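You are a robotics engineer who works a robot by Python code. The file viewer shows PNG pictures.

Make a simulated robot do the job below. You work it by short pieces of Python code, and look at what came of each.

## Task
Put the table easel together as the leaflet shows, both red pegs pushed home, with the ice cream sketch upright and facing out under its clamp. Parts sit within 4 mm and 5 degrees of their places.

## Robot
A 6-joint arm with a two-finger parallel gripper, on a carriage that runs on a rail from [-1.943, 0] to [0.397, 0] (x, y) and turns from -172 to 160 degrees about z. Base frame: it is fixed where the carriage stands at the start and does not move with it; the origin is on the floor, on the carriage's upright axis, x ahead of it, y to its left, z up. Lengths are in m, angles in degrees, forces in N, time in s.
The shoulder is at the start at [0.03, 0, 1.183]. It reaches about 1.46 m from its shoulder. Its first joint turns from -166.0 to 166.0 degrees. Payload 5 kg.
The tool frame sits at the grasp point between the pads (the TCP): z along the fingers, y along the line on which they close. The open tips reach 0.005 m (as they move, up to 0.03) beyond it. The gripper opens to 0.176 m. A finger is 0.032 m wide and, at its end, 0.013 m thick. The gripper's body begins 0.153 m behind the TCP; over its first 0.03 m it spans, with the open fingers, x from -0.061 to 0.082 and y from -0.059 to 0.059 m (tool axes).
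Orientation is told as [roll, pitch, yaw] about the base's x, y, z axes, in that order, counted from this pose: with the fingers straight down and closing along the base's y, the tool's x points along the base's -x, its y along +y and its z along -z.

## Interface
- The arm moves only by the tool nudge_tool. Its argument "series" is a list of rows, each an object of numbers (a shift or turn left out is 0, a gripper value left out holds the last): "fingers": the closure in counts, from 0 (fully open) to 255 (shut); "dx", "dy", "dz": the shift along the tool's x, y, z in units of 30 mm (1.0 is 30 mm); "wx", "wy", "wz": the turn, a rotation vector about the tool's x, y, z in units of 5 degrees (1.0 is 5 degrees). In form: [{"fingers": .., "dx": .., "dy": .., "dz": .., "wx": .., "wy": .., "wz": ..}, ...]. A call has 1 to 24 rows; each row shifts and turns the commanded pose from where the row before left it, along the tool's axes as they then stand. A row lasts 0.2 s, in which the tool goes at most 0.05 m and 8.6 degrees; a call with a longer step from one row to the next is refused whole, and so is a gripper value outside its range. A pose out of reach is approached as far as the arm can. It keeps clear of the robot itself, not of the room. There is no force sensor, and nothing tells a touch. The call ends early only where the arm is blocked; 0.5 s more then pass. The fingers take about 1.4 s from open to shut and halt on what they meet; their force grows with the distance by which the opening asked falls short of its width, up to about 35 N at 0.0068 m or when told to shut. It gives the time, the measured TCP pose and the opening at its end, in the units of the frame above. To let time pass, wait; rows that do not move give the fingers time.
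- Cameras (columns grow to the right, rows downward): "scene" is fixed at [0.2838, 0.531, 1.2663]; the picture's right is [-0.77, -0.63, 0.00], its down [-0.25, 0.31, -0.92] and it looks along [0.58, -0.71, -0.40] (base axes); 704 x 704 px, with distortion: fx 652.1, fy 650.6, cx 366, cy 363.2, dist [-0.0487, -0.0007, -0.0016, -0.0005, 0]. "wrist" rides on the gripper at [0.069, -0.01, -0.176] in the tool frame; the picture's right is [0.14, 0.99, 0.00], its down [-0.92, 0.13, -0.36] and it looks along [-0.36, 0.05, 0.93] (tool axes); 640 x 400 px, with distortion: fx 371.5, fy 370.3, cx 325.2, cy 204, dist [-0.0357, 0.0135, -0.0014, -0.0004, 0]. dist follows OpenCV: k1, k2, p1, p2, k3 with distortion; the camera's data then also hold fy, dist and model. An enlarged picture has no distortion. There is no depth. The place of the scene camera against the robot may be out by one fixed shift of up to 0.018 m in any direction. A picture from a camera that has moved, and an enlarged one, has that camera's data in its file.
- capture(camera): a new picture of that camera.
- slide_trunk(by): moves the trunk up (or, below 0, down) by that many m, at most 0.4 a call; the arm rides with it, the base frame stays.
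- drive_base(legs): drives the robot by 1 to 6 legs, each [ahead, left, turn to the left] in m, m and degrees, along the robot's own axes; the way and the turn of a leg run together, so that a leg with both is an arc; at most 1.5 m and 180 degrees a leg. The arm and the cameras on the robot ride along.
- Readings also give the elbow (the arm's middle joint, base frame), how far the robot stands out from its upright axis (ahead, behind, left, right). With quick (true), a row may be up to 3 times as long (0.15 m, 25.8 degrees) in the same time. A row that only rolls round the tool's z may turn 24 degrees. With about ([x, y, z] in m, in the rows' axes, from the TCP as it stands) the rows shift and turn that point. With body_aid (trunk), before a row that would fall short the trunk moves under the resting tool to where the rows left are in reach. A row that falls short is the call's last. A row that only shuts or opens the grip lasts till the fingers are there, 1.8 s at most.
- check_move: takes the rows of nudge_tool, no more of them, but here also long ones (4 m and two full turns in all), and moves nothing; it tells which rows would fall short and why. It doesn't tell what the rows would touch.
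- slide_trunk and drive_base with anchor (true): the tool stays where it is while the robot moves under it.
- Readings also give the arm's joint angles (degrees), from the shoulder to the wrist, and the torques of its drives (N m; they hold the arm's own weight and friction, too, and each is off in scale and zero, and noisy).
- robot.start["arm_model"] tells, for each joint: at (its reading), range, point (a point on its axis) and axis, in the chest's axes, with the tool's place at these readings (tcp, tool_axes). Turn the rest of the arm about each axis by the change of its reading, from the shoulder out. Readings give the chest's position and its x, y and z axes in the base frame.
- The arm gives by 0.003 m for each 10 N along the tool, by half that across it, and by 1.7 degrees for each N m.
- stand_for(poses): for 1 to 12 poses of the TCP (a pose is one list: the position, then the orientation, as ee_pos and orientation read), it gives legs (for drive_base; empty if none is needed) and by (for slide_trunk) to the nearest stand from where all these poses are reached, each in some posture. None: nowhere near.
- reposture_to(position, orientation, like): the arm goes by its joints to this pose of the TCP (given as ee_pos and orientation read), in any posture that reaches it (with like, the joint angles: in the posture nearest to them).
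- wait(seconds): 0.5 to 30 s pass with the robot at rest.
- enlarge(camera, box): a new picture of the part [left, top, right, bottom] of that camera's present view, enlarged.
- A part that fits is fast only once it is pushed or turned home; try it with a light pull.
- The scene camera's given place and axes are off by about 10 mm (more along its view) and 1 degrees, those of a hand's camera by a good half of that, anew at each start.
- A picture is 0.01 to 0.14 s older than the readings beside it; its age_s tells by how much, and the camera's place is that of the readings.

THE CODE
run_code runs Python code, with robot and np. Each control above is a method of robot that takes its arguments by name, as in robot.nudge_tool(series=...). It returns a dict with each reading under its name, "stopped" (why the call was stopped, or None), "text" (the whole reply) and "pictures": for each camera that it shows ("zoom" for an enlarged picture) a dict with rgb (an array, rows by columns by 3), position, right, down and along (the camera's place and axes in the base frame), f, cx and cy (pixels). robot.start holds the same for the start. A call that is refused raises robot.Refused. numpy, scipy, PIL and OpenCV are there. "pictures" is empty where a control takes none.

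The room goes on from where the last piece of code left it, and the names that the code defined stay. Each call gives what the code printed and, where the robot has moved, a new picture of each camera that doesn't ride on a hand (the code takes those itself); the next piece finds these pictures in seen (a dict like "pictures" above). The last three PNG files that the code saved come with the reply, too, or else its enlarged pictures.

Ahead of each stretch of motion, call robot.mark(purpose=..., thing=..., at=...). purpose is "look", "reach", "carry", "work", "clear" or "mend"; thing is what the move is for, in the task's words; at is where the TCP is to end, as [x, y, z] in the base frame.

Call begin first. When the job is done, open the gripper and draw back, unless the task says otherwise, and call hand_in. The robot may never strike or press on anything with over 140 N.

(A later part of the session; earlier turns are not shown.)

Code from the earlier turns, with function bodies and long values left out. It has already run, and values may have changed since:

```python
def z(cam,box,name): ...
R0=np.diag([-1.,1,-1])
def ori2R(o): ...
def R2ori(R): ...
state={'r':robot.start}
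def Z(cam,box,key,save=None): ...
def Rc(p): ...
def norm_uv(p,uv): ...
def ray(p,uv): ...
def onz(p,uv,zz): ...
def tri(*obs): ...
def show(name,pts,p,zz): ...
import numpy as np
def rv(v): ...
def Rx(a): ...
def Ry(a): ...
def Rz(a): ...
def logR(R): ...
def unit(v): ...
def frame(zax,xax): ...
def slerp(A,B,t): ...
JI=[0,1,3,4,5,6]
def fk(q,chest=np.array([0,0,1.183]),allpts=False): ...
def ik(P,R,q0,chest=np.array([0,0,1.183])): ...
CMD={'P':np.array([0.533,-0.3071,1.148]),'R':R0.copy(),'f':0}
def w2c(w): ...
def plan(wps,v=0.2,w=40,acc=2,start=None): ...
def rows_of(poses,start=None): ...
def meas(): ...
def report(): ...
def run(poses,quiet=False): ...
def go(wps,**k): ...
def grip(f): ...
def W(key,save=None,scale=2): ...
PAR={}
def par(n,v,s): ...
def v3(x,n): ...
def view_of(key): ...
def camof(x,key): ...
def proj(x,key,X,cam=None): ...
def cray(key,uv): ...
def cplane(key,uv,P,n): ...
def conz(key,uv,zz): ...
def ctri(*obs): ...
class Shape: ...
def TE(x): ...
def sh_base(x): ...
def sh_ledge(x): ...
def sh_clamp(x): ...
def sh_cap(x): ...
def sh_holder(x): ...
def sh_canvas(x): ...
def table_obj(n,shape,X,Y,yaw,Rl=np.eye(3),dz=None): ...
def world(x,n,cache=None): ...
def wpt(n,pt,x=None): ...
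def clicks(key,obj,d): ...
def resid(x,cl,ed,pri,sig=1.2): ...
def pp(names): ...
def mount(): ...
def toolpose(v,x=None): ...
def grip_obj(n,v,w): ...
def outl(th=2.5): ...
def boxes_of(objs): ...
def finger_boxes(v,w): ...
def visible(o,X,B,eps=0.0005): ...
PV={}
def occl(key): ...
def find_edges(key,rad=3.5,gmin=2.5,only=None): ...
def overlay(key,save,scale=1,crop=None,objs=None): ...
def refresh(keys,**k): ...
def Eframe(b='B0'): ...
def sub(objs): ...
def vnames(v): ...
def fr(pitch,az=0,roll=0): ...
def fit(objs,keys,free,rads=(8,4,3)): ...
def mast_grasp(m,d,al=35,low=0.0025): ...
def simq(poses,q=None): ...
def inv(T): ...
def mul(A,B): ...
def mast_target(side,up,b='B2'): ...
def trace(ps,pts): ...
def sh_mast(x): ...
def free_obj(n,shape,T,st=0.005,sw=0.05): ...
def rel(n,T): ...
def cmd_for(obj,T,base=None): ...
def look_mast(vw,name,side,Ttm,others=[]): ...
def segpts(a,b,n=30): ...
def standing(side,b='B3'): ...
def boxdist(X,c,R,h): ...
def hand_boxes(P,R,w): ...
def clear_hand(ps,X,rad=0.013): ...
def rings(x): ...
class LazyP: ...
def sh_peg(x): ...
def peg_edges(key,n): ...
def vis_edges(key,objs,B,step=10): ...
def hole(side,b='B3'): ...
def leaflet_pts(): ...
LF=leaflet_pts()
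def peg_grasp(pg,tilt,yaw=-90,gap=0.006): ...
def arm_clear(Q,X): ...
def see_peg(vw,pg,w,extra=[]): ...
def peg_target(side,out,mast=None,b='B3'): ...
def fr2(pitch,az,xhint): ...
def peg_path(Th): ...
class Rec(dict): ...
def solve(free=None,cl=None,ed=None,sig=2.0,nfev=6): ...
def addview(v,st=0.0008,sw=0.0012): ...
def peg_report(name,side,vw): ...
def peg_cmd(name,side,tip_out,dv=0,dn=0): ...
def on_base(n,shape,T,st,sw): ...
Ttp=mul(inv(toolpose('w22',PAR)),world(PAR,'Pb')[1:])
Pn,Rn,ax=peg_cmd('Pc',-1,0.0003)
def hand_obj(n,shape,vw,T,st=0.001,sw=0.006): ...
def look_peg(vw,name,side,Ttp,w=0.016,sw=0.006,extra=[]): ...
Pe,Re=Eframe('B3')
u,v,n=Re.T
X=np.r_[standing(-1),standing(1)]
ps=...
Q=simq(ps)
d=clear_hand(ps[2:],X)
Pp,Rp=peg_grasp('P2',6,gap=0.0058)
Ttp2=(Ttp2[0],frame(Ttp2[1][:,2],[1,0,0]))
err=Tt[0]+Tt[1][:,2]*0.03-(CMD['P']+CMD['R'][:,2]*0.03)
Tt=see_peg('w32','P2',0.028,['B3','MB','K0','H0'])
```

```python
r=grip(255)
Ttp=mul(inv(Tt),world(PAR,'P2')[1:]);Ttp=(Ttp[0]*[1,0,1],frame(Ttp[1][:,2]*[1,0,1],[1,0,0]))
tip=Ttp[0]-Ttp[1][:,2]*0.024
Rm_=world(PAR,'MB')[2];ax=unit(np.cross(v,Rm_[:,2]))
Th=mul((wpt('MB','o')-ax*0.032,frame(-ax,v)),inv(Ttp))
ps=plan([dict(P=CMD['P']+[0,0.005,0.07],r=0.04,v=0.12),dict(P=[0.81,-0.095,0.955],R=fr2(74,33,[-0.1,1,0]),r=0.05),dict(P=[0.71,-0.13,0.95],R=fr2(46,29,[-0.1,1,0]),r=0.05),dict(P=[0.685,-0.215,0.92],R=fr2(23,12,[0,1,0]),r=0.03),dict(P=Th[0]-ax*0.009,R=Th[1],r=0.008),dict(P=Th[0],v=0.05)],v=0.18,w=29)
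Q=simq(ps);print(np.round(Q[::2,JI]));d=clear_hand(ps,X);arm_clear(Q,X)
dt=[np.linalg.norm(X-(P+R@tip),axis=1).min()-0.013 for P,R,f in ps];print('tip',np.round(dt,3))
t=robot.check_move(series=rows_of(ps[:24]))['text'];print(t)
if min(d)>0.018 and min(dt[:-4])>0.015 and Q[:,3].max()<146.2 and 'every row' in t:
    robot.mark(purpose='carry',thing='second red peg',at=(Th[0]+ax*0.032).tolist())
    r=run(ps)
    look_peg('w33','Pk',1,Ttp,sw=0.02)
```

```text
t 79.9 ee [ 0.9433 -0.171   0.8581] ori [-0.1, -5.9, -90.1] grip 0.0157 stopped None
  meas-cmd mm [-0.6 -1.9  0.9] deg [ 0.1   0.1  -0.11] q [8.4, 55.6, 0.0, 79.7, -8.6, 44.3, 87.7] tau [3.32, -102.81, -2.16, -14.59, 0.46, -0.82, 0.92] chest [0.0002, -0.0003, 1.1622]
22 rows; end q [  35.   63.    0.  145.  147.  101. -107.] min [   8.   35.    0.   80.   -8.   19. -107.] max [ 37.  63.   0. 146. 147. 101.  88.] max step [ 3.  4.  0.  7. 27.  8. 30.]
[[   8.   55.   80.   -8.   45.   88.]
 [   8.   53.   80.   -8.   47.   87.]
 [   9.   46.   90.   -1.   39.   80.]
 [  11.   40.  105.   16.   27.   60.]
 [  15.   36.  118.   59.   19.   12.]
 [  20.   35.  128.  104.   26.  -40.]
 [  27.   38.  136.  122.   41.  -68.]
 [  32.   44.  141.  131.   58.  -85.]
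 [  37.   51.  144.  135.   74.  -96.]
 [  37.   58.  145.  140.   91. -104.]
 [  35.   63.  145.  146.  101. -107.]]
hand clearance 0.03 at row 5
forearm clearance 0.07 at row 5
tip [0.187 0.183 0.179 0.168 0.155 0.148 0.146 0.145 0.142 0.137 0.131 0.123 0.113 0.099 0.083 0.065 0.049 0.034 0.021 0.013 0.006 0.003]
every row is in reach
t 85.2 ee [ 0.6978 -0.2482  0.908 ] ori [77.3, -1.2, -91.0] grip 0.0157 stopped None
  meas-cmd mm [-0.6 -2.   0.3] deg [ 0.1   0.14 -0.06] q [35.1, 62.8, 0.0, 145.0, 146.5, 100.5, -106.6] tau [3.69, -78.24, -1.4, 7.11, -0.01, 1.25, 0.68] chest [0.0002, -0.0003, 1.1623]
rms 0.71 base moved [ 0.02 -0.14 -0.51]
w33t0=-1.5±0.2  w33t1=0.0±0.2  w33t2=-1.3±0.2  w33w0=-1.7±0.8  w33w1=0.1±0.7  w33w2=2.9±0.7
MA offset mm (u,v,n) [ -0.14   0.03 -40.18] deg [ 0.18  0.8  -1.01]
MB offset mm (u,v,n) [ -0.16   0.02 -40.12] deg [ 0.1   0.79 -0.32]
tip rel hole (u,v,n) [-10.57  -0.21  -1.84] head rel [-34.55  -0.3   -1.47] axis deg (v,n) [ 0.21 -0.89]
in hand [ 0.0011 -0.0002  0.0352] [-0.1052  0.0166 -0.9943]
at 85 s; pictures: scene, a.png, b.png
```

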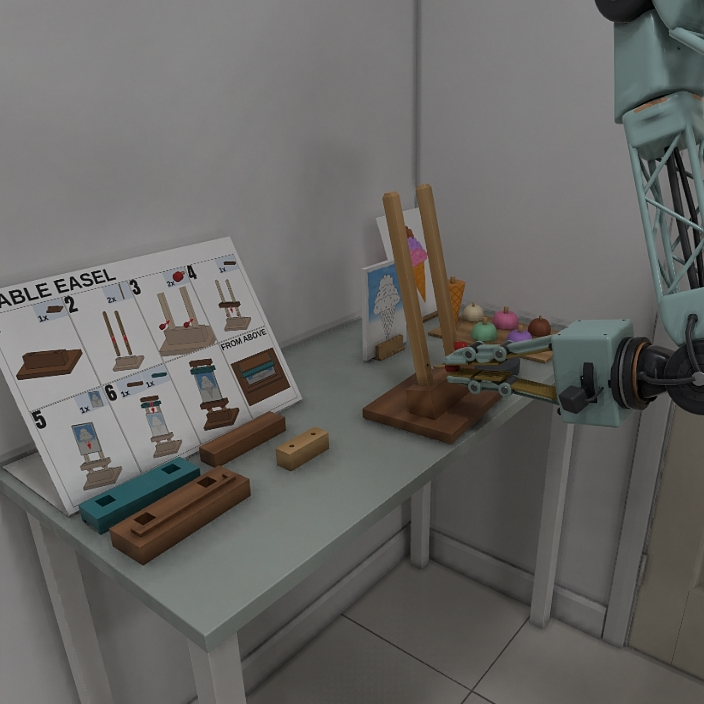

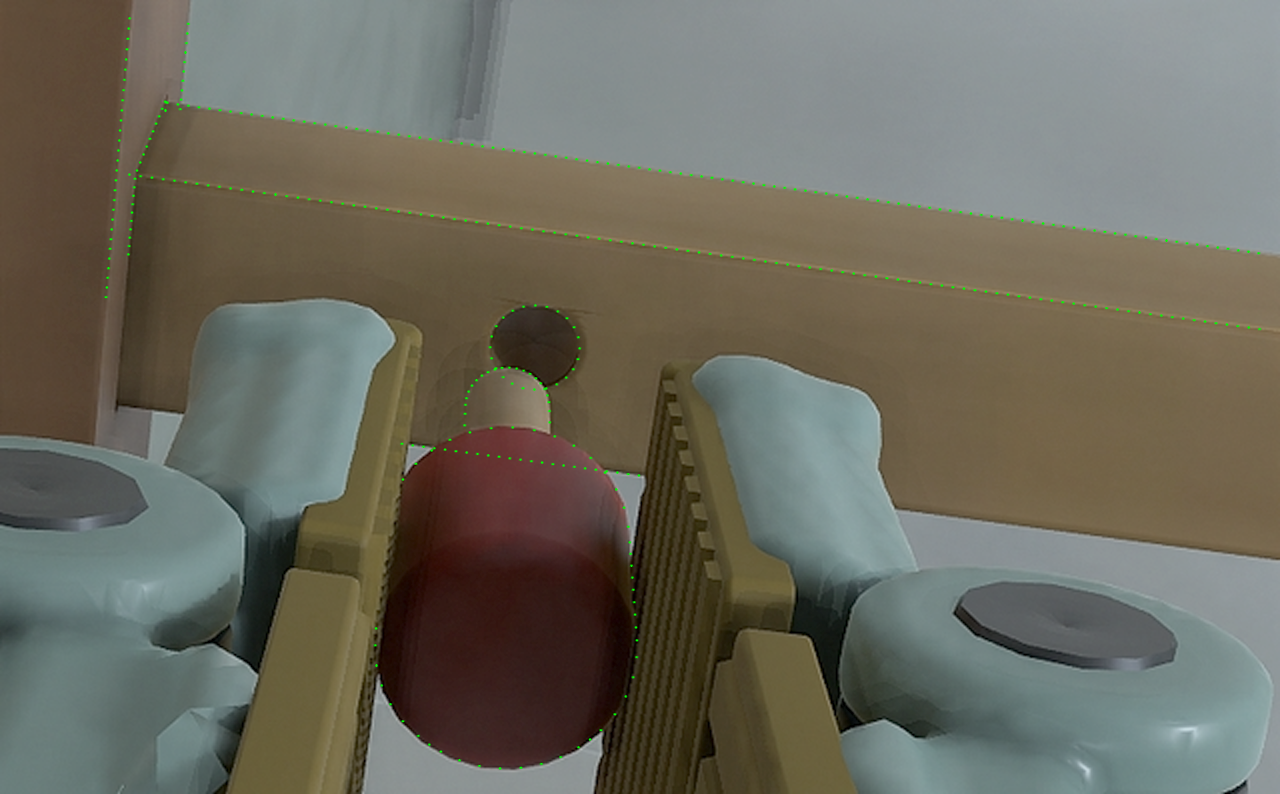

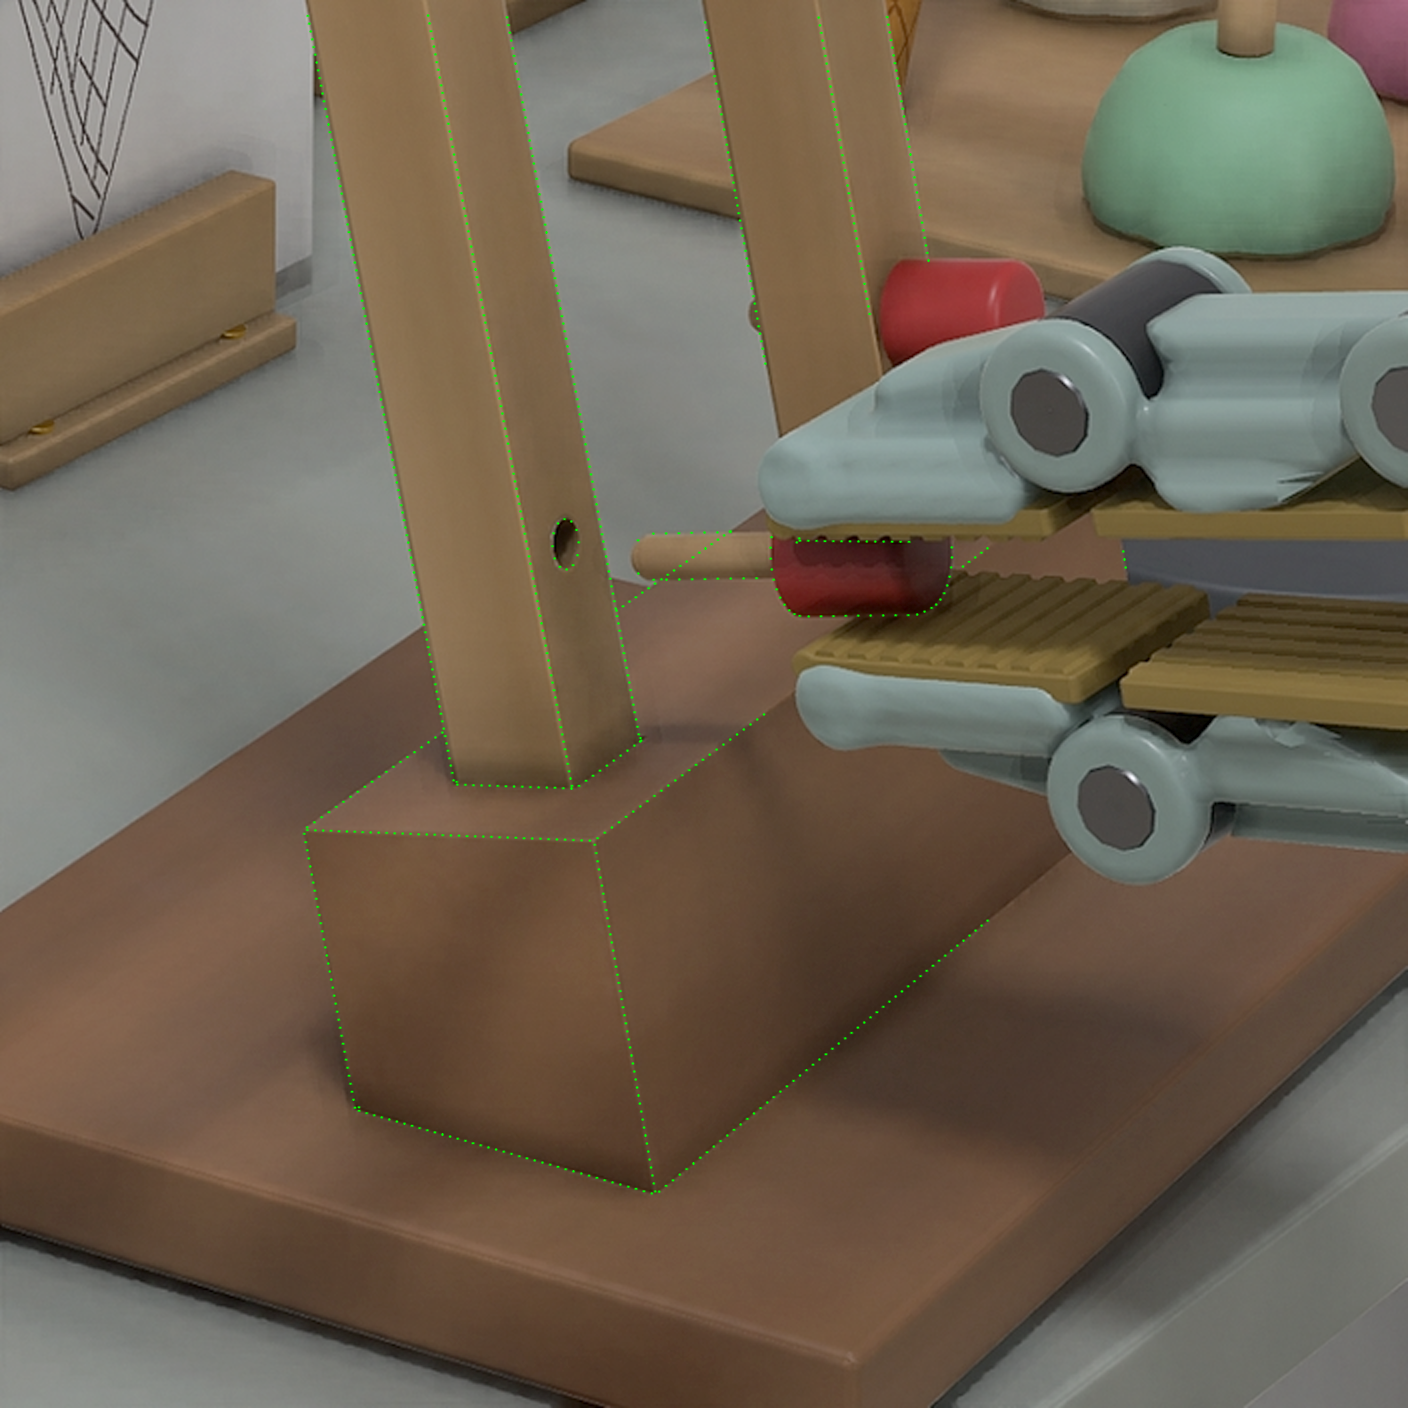

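```python
Ttp=mul(inv(toolpose('w33',PAR)),world(PAR,'Pk')[1:])
Pn,Rn,ax=peg_cmd('Pk',1,0.0010)
r=go([dict(P=Pn,R=slerp(CMD['R'],Rn,0.7))],v=0.02,acc=1)
look_peg('w34','Pl',1,Ttp)
```

```text
t 86.3 ee [ 0.7084 -0.2469  0.9083] ori [77.9, -1.2, -90.8] grip 0.0157 stopped None
  meas-cmd mm [ 0.5 -1.6  1.8] deg [0.02 0.16 0.08] q [34.3, 62.9, 0.0, 144.0, 147.0, 100.7, -105.8] tau [3.52, -79.79, 1.05, 8.58, 0.13, 1.37, 0.79] chest [0.0002, -0.0003, 1.1622]
rms 0.86 base moved [-0.01  0.07  0.57]
w34t0=-0.5±0.2  w34t1=0.3±0.2  w34t2=-2.2±0.1  w34w0=-2.1±0.8  w34w1=0.2±0.7  w34w2=0.3±0.6
MA offset mm (u,v,n) [ -0.1   -0.04 -40.19] deg [ 0.16  0.76 -1.21]
MB offset mm (u,v,n) [ -0.4    0.31 -40.1 ] deg [ 0.14  0.82 -0.45]
tip rel hole (u,v,n) [0.21 0.26 0.94] head rel [-23.78   0.08   1.04] axis deg (v,n) [ 0.42 -0.23]
in hand [ 0.0009 -0.0001  0.0355] [-0.1058  0.0186 -0.9942]
at 86 s; pictures: scene, a.png, b.png
```

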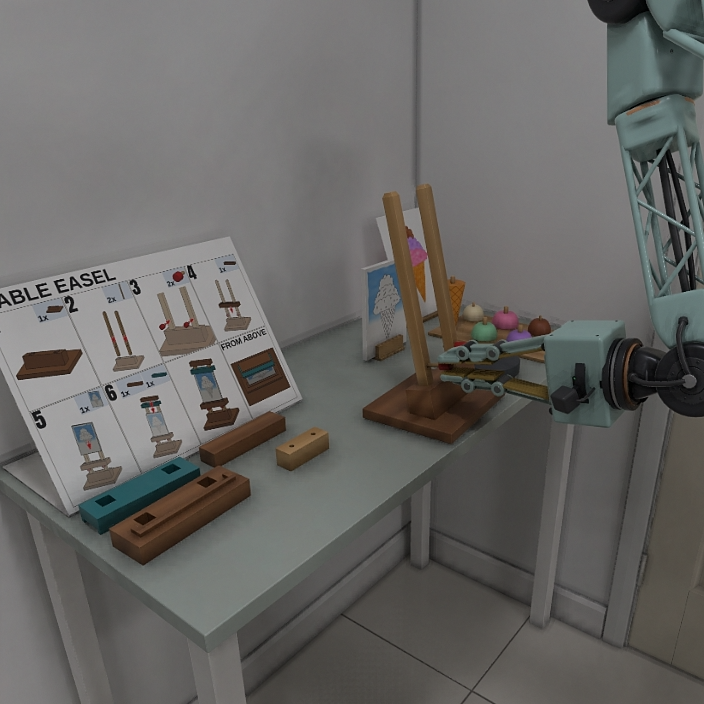

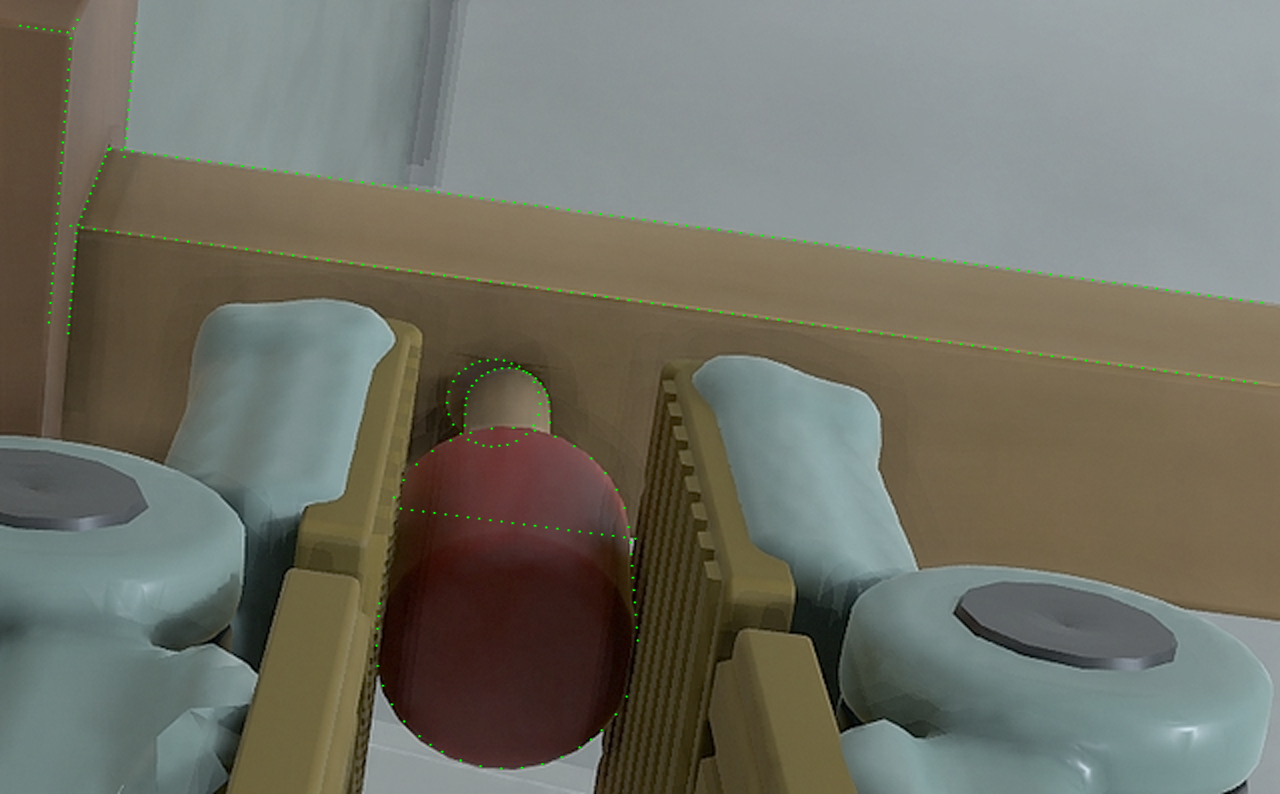

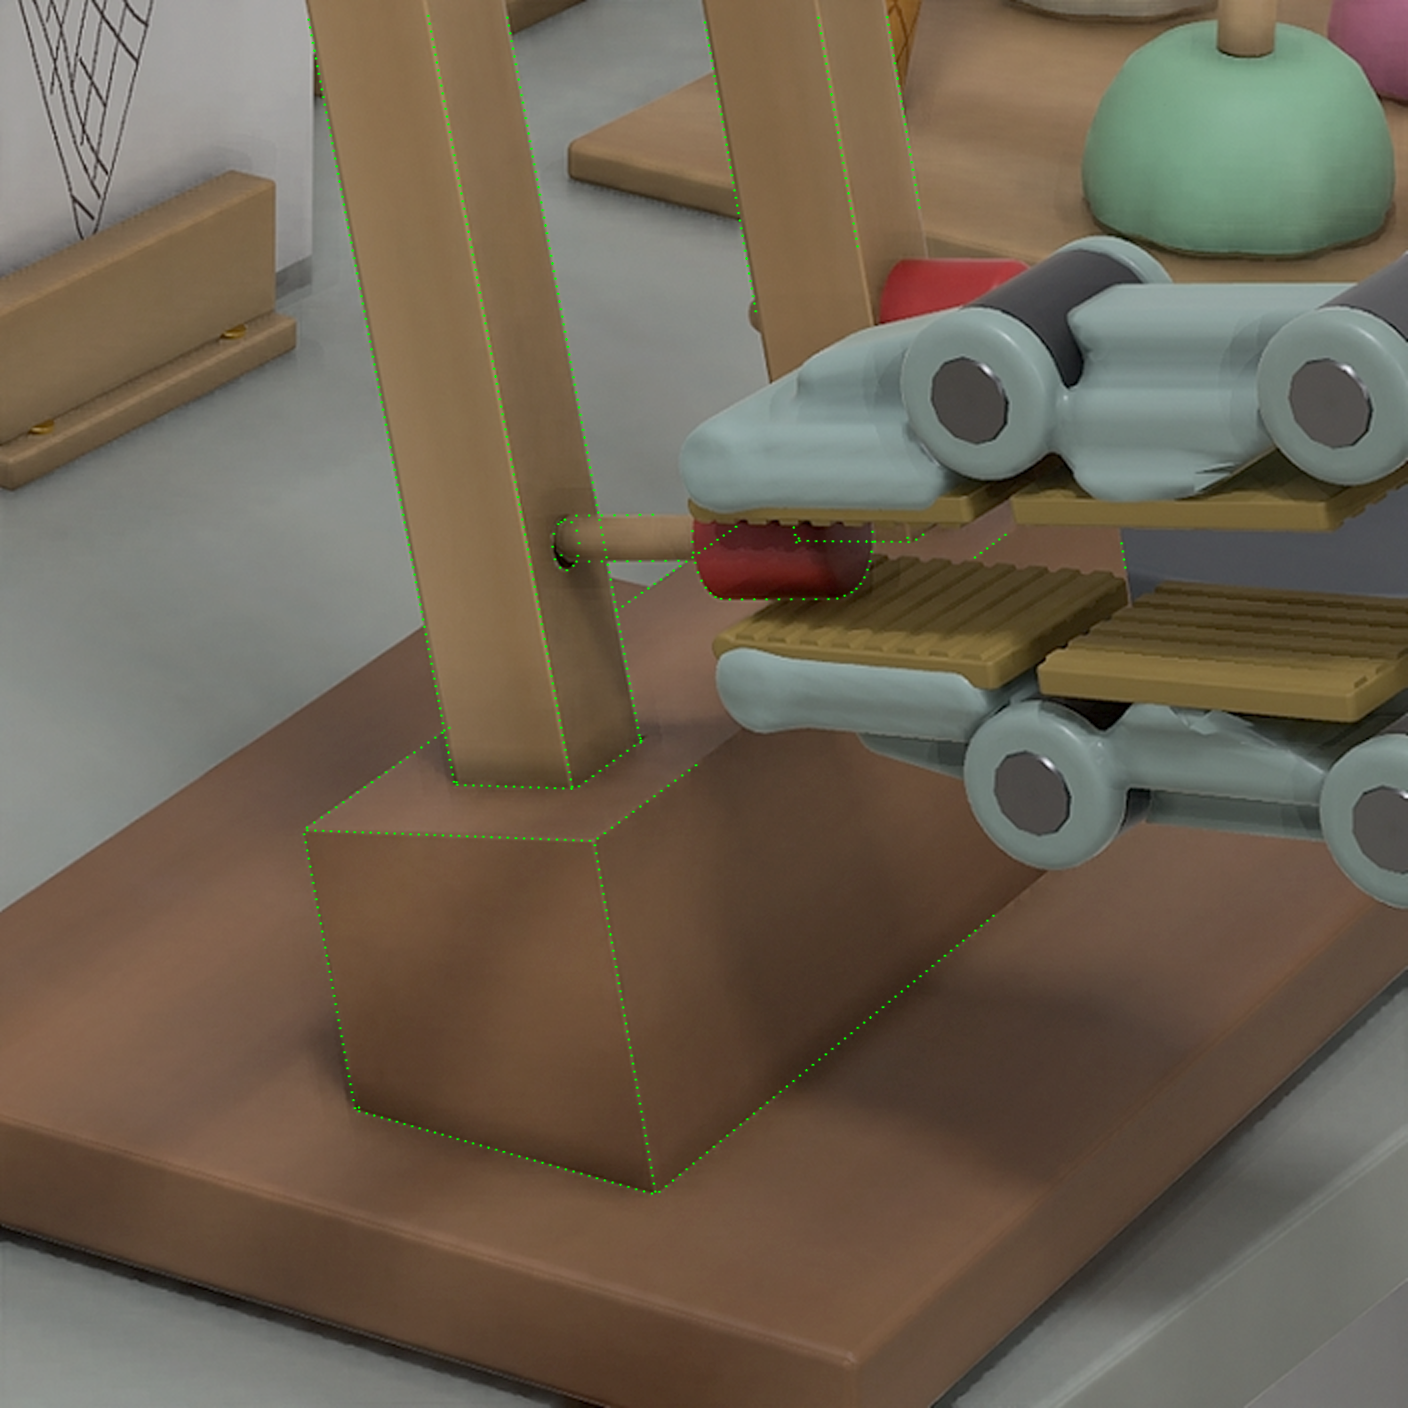

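```python
robot.mark(purpose='work',thing='second red peg',at=(CMD['P']+ax*0.024).tolist())
Pa=CMD['P']-n*0.0009-v*0.0002
r=run([(Pa+ax*d,CMD['R'],255) for d in (0.0002,0.0015,0.0045,0.008,0.011)])
b0=np.array([PAR['B3x'],PAR['B3y']])
look_peg('w35','Pm',1,Ttp)
Pq=world(PAR,'Pm')[1];rem=(wpt('MB','o')-Pq)@ax;mv=np.linalg.norm(np.array([PAR['B3x'],PAR['B3y']])-b0);print(rem,mv)
if mv<0.0015 and rem<0.015:
    r=go([dict(P=CMD['P']+ax*(rem+0.002))],v=0.018,acc=1)
    look_peg('w36','Pn',1,Ttp)
```

```text
t 87.7 ee [ 0.7183 -0.2462  0.9052] ori [77.8, -1.2, -90.8] grip 0.0157 stopped None
  meas-cmd mm [-0.1 -1.6  2. ] deg [0.02 0.26 0.08] q [33.4, 62.8, 0.0, 142.9, 148.1, 99.8, -104.8] tau [2.36, -79.27, -0.72, 7.92, -0.13, 1.67, 0.88] chest [0.0002, -0.0003, 1.1622]
rms 0.73 base moved [ 0.08  0.02 -1.38]
w35t0=-0.7±0.2  w35t1=-0.4±0.2  w35t2=-1.6±0.1  w35w0=-1.3±0.8  w35w1=0.2±0.7  w35w2=-0.1±0.6
MA offset mm (u,v,n) [  0.09  -0.12 -40.17] deg [ 0.09  0.68 -1.02]
MB offset mm (u,v,n) [ -0.27   0.08 -40.02] deg [ 0.18  0.82 -0.2 ]
tip rel hole (u,v,n) [11.4   0.66  0.42] head rel [-12.58   0.11   0.48] axis deg (v,n) [ 1.32 -0.13]
in hand [ 0.001  -0.0001  0.0359] [-0.1237  0.0152 -0.9922]
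0.012578198501026285 8.443115252056797e-05
t 89.2 ee [ 0.7319 -0.2455  0.9022] ori [77.9, -1.2, -90.8] grip 0.0157 stopped None
  meas-cmd mm [-0.7 -2.1  2.2] deg [0.02 0.16 0.08] q [32.3, 62.8, 0.0, 141.6, 149.2, 99.0, -103.7] tau [4.57, -79.23, 1.11, 5.99, -0.08, 1.68, 0.74] chest [0.0001, -0.0003, 1.1622]
rms 0.84 base moved [-0.02  0.07  0.12]
w36t0=-1.2±0.2  w36t1=0.2±0.2  w36t2=-2.1±0.2  w36w0=-2.1±0.9  w36w1=1.2±0.7  w36w2=-1.9±0.7
MA offset mm (u,v,n) [  0.02   0.08 -40.17] deg [ 0.09  0.65 -1.06]
MB offset mm (u,v,n) [ -0.44   0.14 -40.06] deg [-0.07  0.8  -0.25]
tip rel hole (u,v,n) [24.49  0.36  0.07] head rel [ 0.51 -0.01  0.04] axis deg (v,n) [0.91 0.06]
in hand [ 0.001  -0.0001  0.0356] [-0.1142  0.0134 -0.9934]
at 89 s; pictures: scene, a.png, b.png
```

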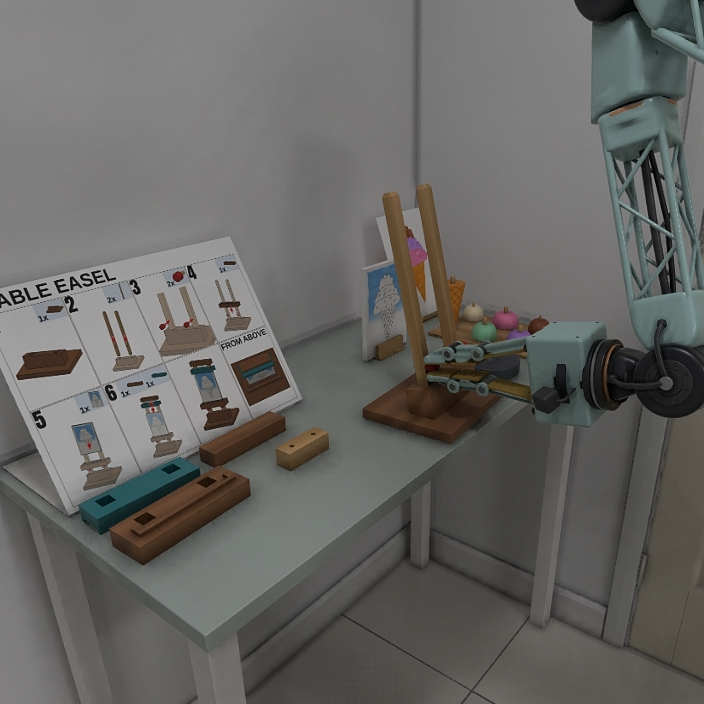

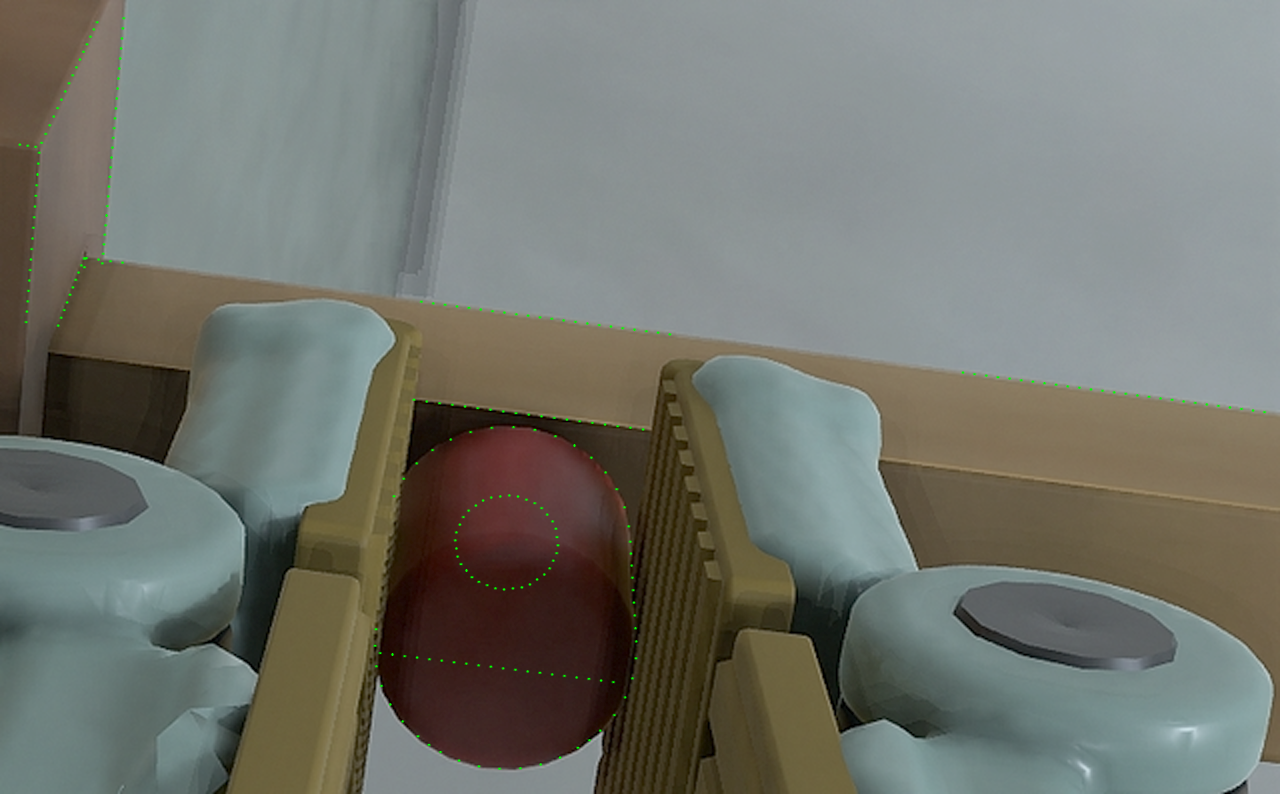

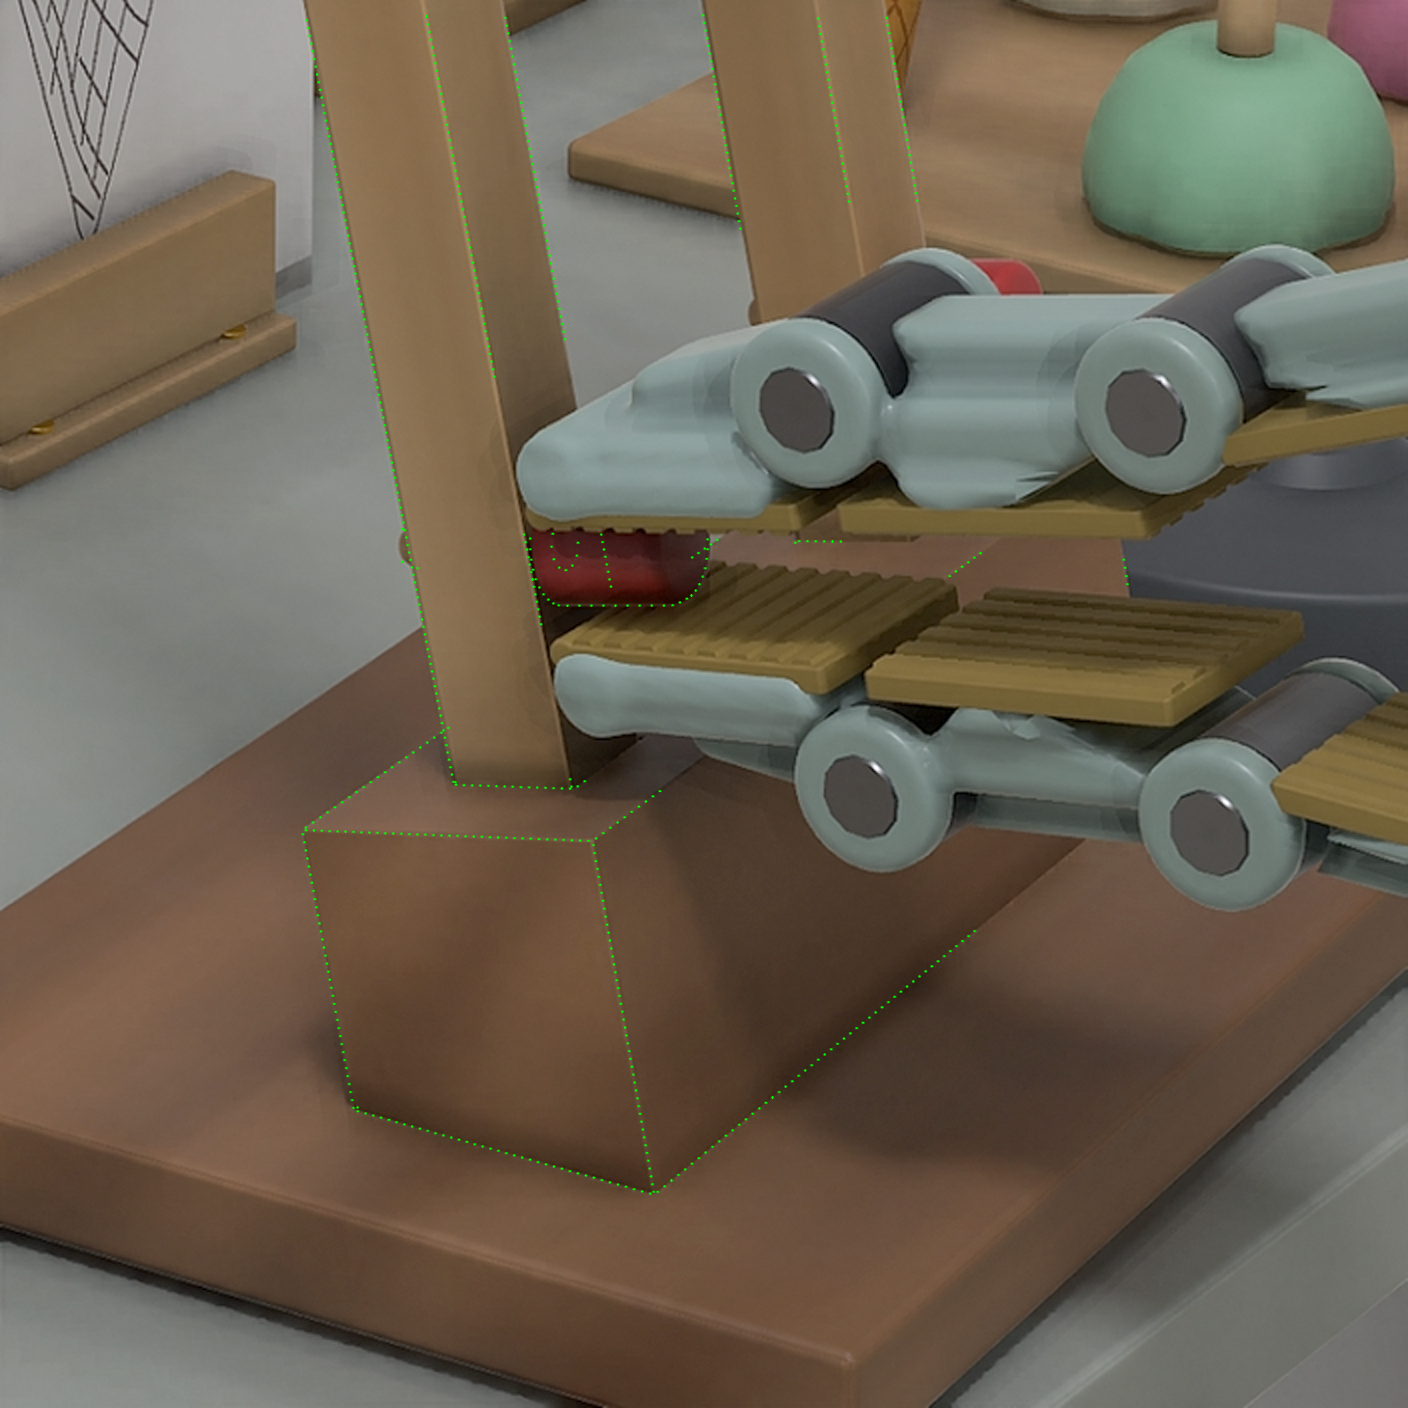

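```python
Pt,Rt=toolpose('w1',PAR)
for uv,g in (((128,340),-1),((143,193),-1),((312,393),1),((332,238),1),((388,378),1),((412,228),1)):
    print(np.round(Rt.T@(cplane('s1_grip',uv,Pt+Rt[:,1]*g*0.059,Rt[:,1])-Pt),3))
def ledge_grasp(al=16,ug=-0.009,low=0.003):
    s,P,R=world(PAR,'L0');Rg=R@Ry(-al)@R0
    tipc=P+R@np.array([ug,0,low+0.016*np.sin(np.radians(al))])
    return tipc-Rg[:,2]*0.008,Rg
Pl,Rl=ledge_grasp();print(Pl,Rl)
Ttl=mul(inv((Pl,Rl)),world(PAR,'L0')[1:])
def mast_mid(h):
    a=[world(PAR,m)[1]+world(PAR,m)[2][:,2]*(h+0.04) for m in ('MA','MB')];zz=unit(world(PAR,'MA')[2][:,2]+world(PAR,'MB')[2][:,2]);vv=Eframe('B3')[1][:,1]
    return (a[0]+a[1])/2,frame(zz,np.cross(vv,zz))
def ledge_target(h,du=0):
    P,R=mast_mid(h);return (P+R[:,0]*(du-PAR['lu']),R)
def mast_corners():
    return np.concatenate([segpts(wpt(m,'m'+a+b+'-'),wpt(m,'m'+a+b+'+'),100) for m in ('MA','MB') for a in '-+' for b in '-+'])
XC=mast_corners()
ps=[mul(ledge_target(h),inv(Ttl))+(w2c(0.17),) for h in np.linspace(0.31,0.038,15)]
d=clear_hand(ps,XC,0);print(np.round(d,3))
for chz in (1.162,1.062):
    ch=np.array([0,0,chz]);print(chz,[np.round(ik(P,R,[10,40,0,110,0,25,0],ch)[0][JI]) for P,R in ((Pl,Rl),(Pl+[0,0,0.14],Rl),ps[0][:2],ps[-1][:2])])
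```

```text
[-0.036 -0.059 -0.157]
[-0.038 -0.059 -0.232]
[-0.033  0.059 -0.159]
[-0.04   0.059 -0.234]
[ 0.04   0.059 -0.156]
[ 0.035  0.059 -0.234]
[0.8415 0.1564 0.8138] [[-0.96   -0.0504  0.2753]
 [-0.0484  0.9987  0.0139]
 [-0.2756  0.     -0.9613]]
hand clearance 0.011 at row 10
[0.041 0.03  0.027 0.027 0.027 0.027 0.026 0.024 0.024 0.023 0.011 0.011 0.011 0.011 0.011]
1.162 [array([-12.,  49., 109., -23.,   6.,  31.]), array([-12.,  39., 108.,  -8.,  18.,  16.]), array([ 21.,  32.,  85.,   2.,  60., -26.]), array([ 22.,  42., 104.,   3.,  31., -30.])]
1.062 [array([-12.,  41., 109., -10.,  14.,  19.]), array([-12.,  32., 105.,  -5.,  27.,  14.]), array([ 21.,  30.,  77.,   2.,  71., -26.]), array([ 22.,  36., 101.,   2.,  40., -29.])]
at 89 s; pictures: none, as the robot has not moved
```

```python
X=np.r_[standing(-1),standing(1)]
st=(CMD['P']-ax*0.001,CMD['R'],w2c(0.024))
ps=plan([dict(P=st[0]-ax*0.034,v=0.07,r=0.012),dict(P=[0.69,-0.20,0.925],R=fr2(25,15,[0,1,0]),r=0.03),dict(P=[0.72,-0.08,0.95],R=fr2(46,35,[-0.45,0.9,0]),r=0.05,f=w2c(0.07)),dict(P=[0.79,0.06,0.965],R=fr2(68,45,[-0.9,0.4,0]),r=0.05,f=0),dict(P=Pl+[0,0,0.14],R=Rl)],v=0.2,w=32,start=st)
Q=simq(ps);print(np.round(Q[::2,JI]));d=clear_hand(ps,X);print(np.round(d,3))
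pegX=np.array([wpt('MB','o')-ax*t for t in (0.005,0.01,0.018)]);print(np.round(clear_hand(ps,pegX,0.008),3))
if Q[:,3].max()<146 and min(d[3:])>0.02 and np.abs(Q[:,5]).min()>14:
    robot.mark(purpose='clear',thing='second red peg',at=(st[0]-ax*0.034).tolist())
    r=run([(st[0],st[1],255),st,st],quiet=True)
    robot.mark(purpose='reach',thing='ledge',at=Pl.tolist())
    r=run(ps)
    W('w37','a.png');addview('w37');Z('scene',[380,300,498,418],'s37_p','b.png')
```

```text
24 rows; end q [-12.  39.   0. 108.  -8.  18.  16.] min [ -12.   35.    0.  108.   -8.   17. -106.] max [ 37.  63.   0. 145. 149. 101.  16.] max step [ 3.  4.  0.  3. 12.  8. 10.]
[[  33.   63.  142.  149.  100. -104.]
 [  35.   63.  144.  147.  101. -106.]
 [  37.   56.  145.  138.   85. -101.]
 [  35.   49.  142.  131.   68.  -94.]
 [  29.   42.  139.  126.   53.  -86.]
 [  23.   38.  134.  116.   41.  -76.]
 [  16.   36.  129.  104.   31.  -67.]
 [  10.   35.  124.   87.   24.  -54.]
 [   4.   35.  119.   63.   20.  -35.]
 [  -2.   36.  115.   39.   18.  -17.]
 [  -7.   37.  111.   15.   17.    0.]
 [ -11.   38.  109.   -5.   17.   14.]]
hand clearance 0.003 at row 0
[0.003 0.012 0.027 0.034 0.036 0.044 0.058 0.08  0.102 0.123 0.126 0.123 0.127 0.131 0.142 0.15  0.159 0.171 0.183 0.199 0.219 0.242 0.257 0.264]
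hand clearance 0.004 at row 1
[0.004 0.004 0.01  0.017 0.024 0.038 0.057 0.079 0.1   0.117 0.13  0.14  0.148 0.155 0.162 0.171 0.183 0.197 0.213 0.233 0.252 0.271 0.284 0.292]
t 95.3 ee [0.8418 0.1565 0.9562] ori [0.0, -16.0, 2.8] grip 0.1747 stopped None
  meas-cmd mm [0.3 0.1 2.4] deg [ 0.   -0.   -0.09] q [-11.8, 38.4, 0.0, 108.0, -8.1, 18.1, 16.3] tau [4.09, -81.63, -0.91, -12.97, 0.64, -1.5, 0.87] chest [0.0001, -0.0002, 1.1622]
at 95 s; pictures: scene, a.png, b.png
```

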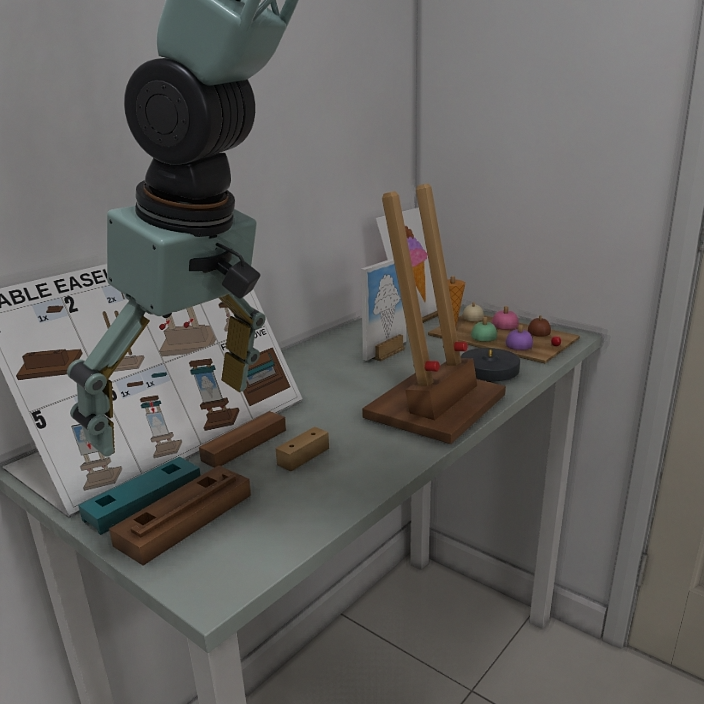

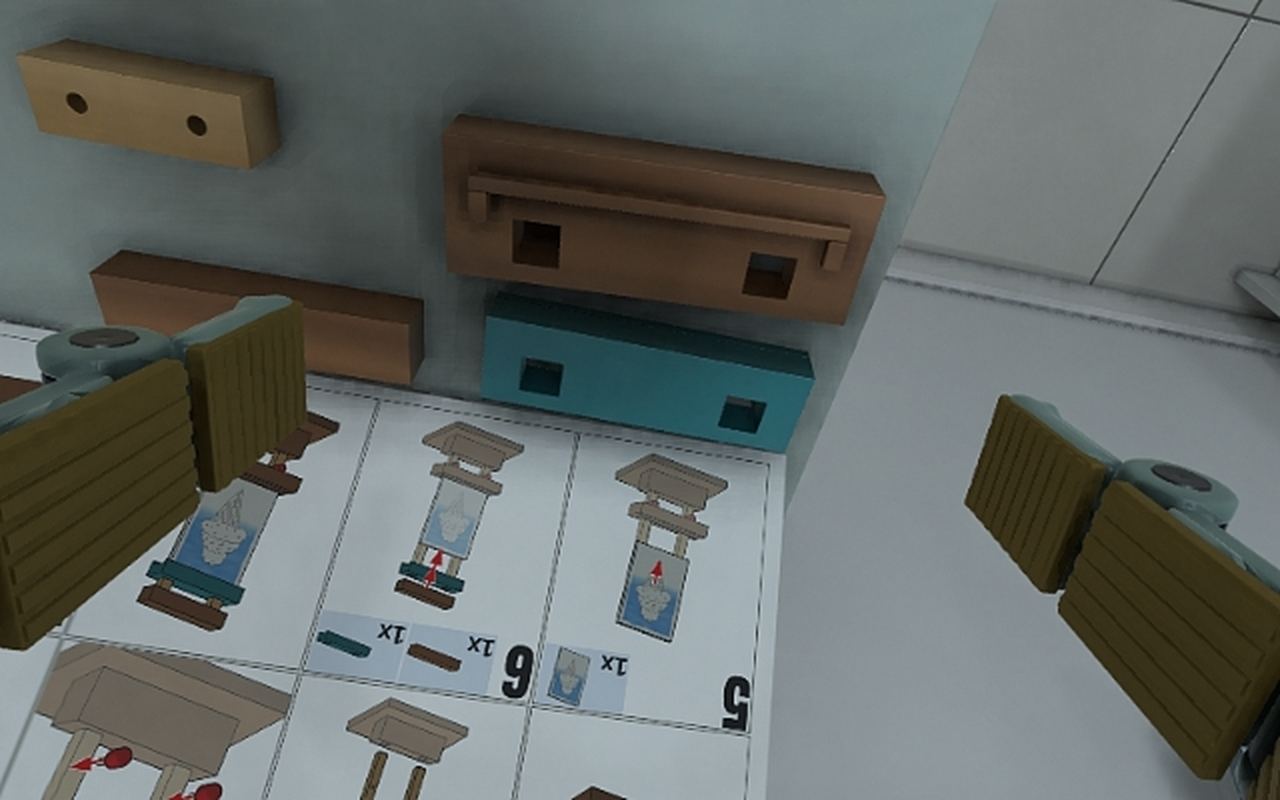

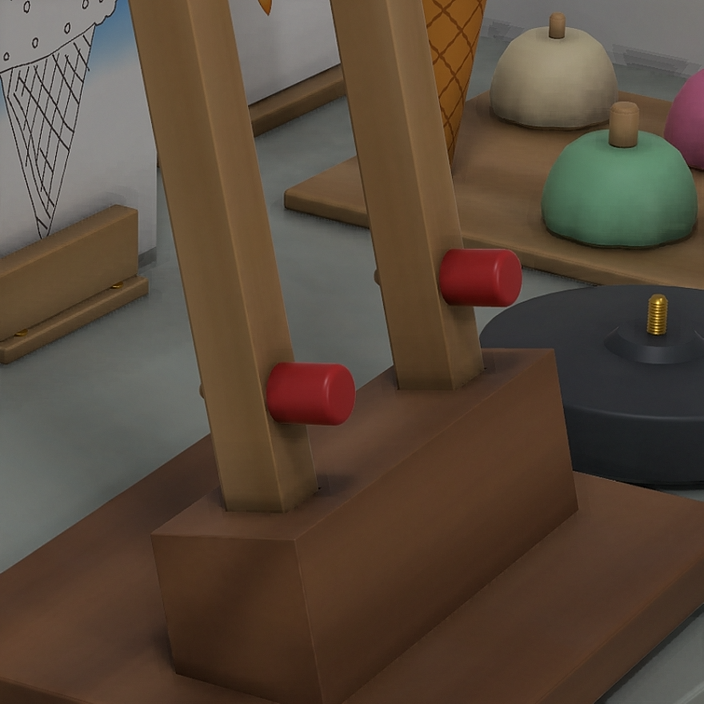

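```python
Z('wrist',[200,45,460,207],'w37_a');Z('wrist',[0,10,260,172],'w37_b')
Z('wrist',[50,190,290,340],'w37_l','c.png')
O=['L0','C0','K0','H0']
for k in ('w37_a','w37_b'): PV[k]=(O,[],('w37',0.175))
fit(O,['w37_a','w37_b'],vnames('w37'))
r=robot.slide_trunk(by=-0.1);state['r']=r;CMD['P']=CMD['P']+[0,0,-0.1];report()
def see_ledge(vw):
    W(vw,'a.png');addview(vw)
    Z('wrist',[130,80,350,217],vw+'_a');Z('wrist',[330,100,550,237],vw+'_b');Z('wrist',[160,180,520,404-4],vw+'_c')
    ks=[vw+'_a',vw+'_b',vw+'_c']
    for k in ks: PV[k]=(['L0','C0'],[],(vw,0.175))
    fit(O,ks,vnames(vw));Tt=toolpose(vw,PAR);T_=mul(inv(Tt),world(PAR,'L0')[1:])
    print('ledge in tool',T_[0],'want',Ttl[0],'rot err',np.degrees(logR(T_[1]@Ttl[1].T)),'tool-cmd',1000*(Tt[0]-CMD['P']));overlay(vw+'_a','b.png',2);return Tt
Tt=see_ledge('w38')
for uv,g in (((304,421),-1),((301,303),-1),((965,499),1),((1000,395),1)):
    print(Tt[1].T@(cplane('w38',(uv[0]/2-.25,uv[1]/2-.25),Tt[0]+Tt[1][:,2]*0.0057,Tt[1][:,2])-Tt[0]))
```

```text
rms 0.79
w37t0=0.4±0.2  w37t1=1.2±0.2  w37t2=-1.9±0.1  w37w0=0.6±0.7  w37w1=0.1±0.5  w37w2=1.5±0.2
t 97.0 ee [0.8415 0.1552 0.8562] ori [0.1, -16.1, 2.8] grip 0.1747 stopped None
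  meas-cmd mm [-0.  -1.2  2.4] deg [ 0.1  -0.1  -0.06] q [-11.8, 38.4, 0.0, 108.1, -7.9, 17.7, 16.2] tau [3.14, -81.78, 0.08, -11.87, 0.55, -1.36, 0.7] chest [0.0007, 0.0008, 1.0654]
rms 0.4
w38t0=-1.3±0.1  w38t1=0.7±0.2  w38t2=-0.3±0.1  w38w0=-1.7±0.6  w38w1=-0.2±0.7  w38w2=-1.6±0.3
ledge in tool [ 0.0058 -0.0011  0.0598] want [-0.0066 -0.      0.0176] rot err [ 0.1877  0.1637 -0.1328] tool-cmd [0.0577 0.9092 3.9159]
[-0.016  -0.089   0.0057]
[ 0.0157 -0.0888  0.0057]
[-0.0143  0.088   0.0057]
[0.0162 0.0882 0.0057]
at 97 s; pictures: scene, c.png, a.png, b.png
```

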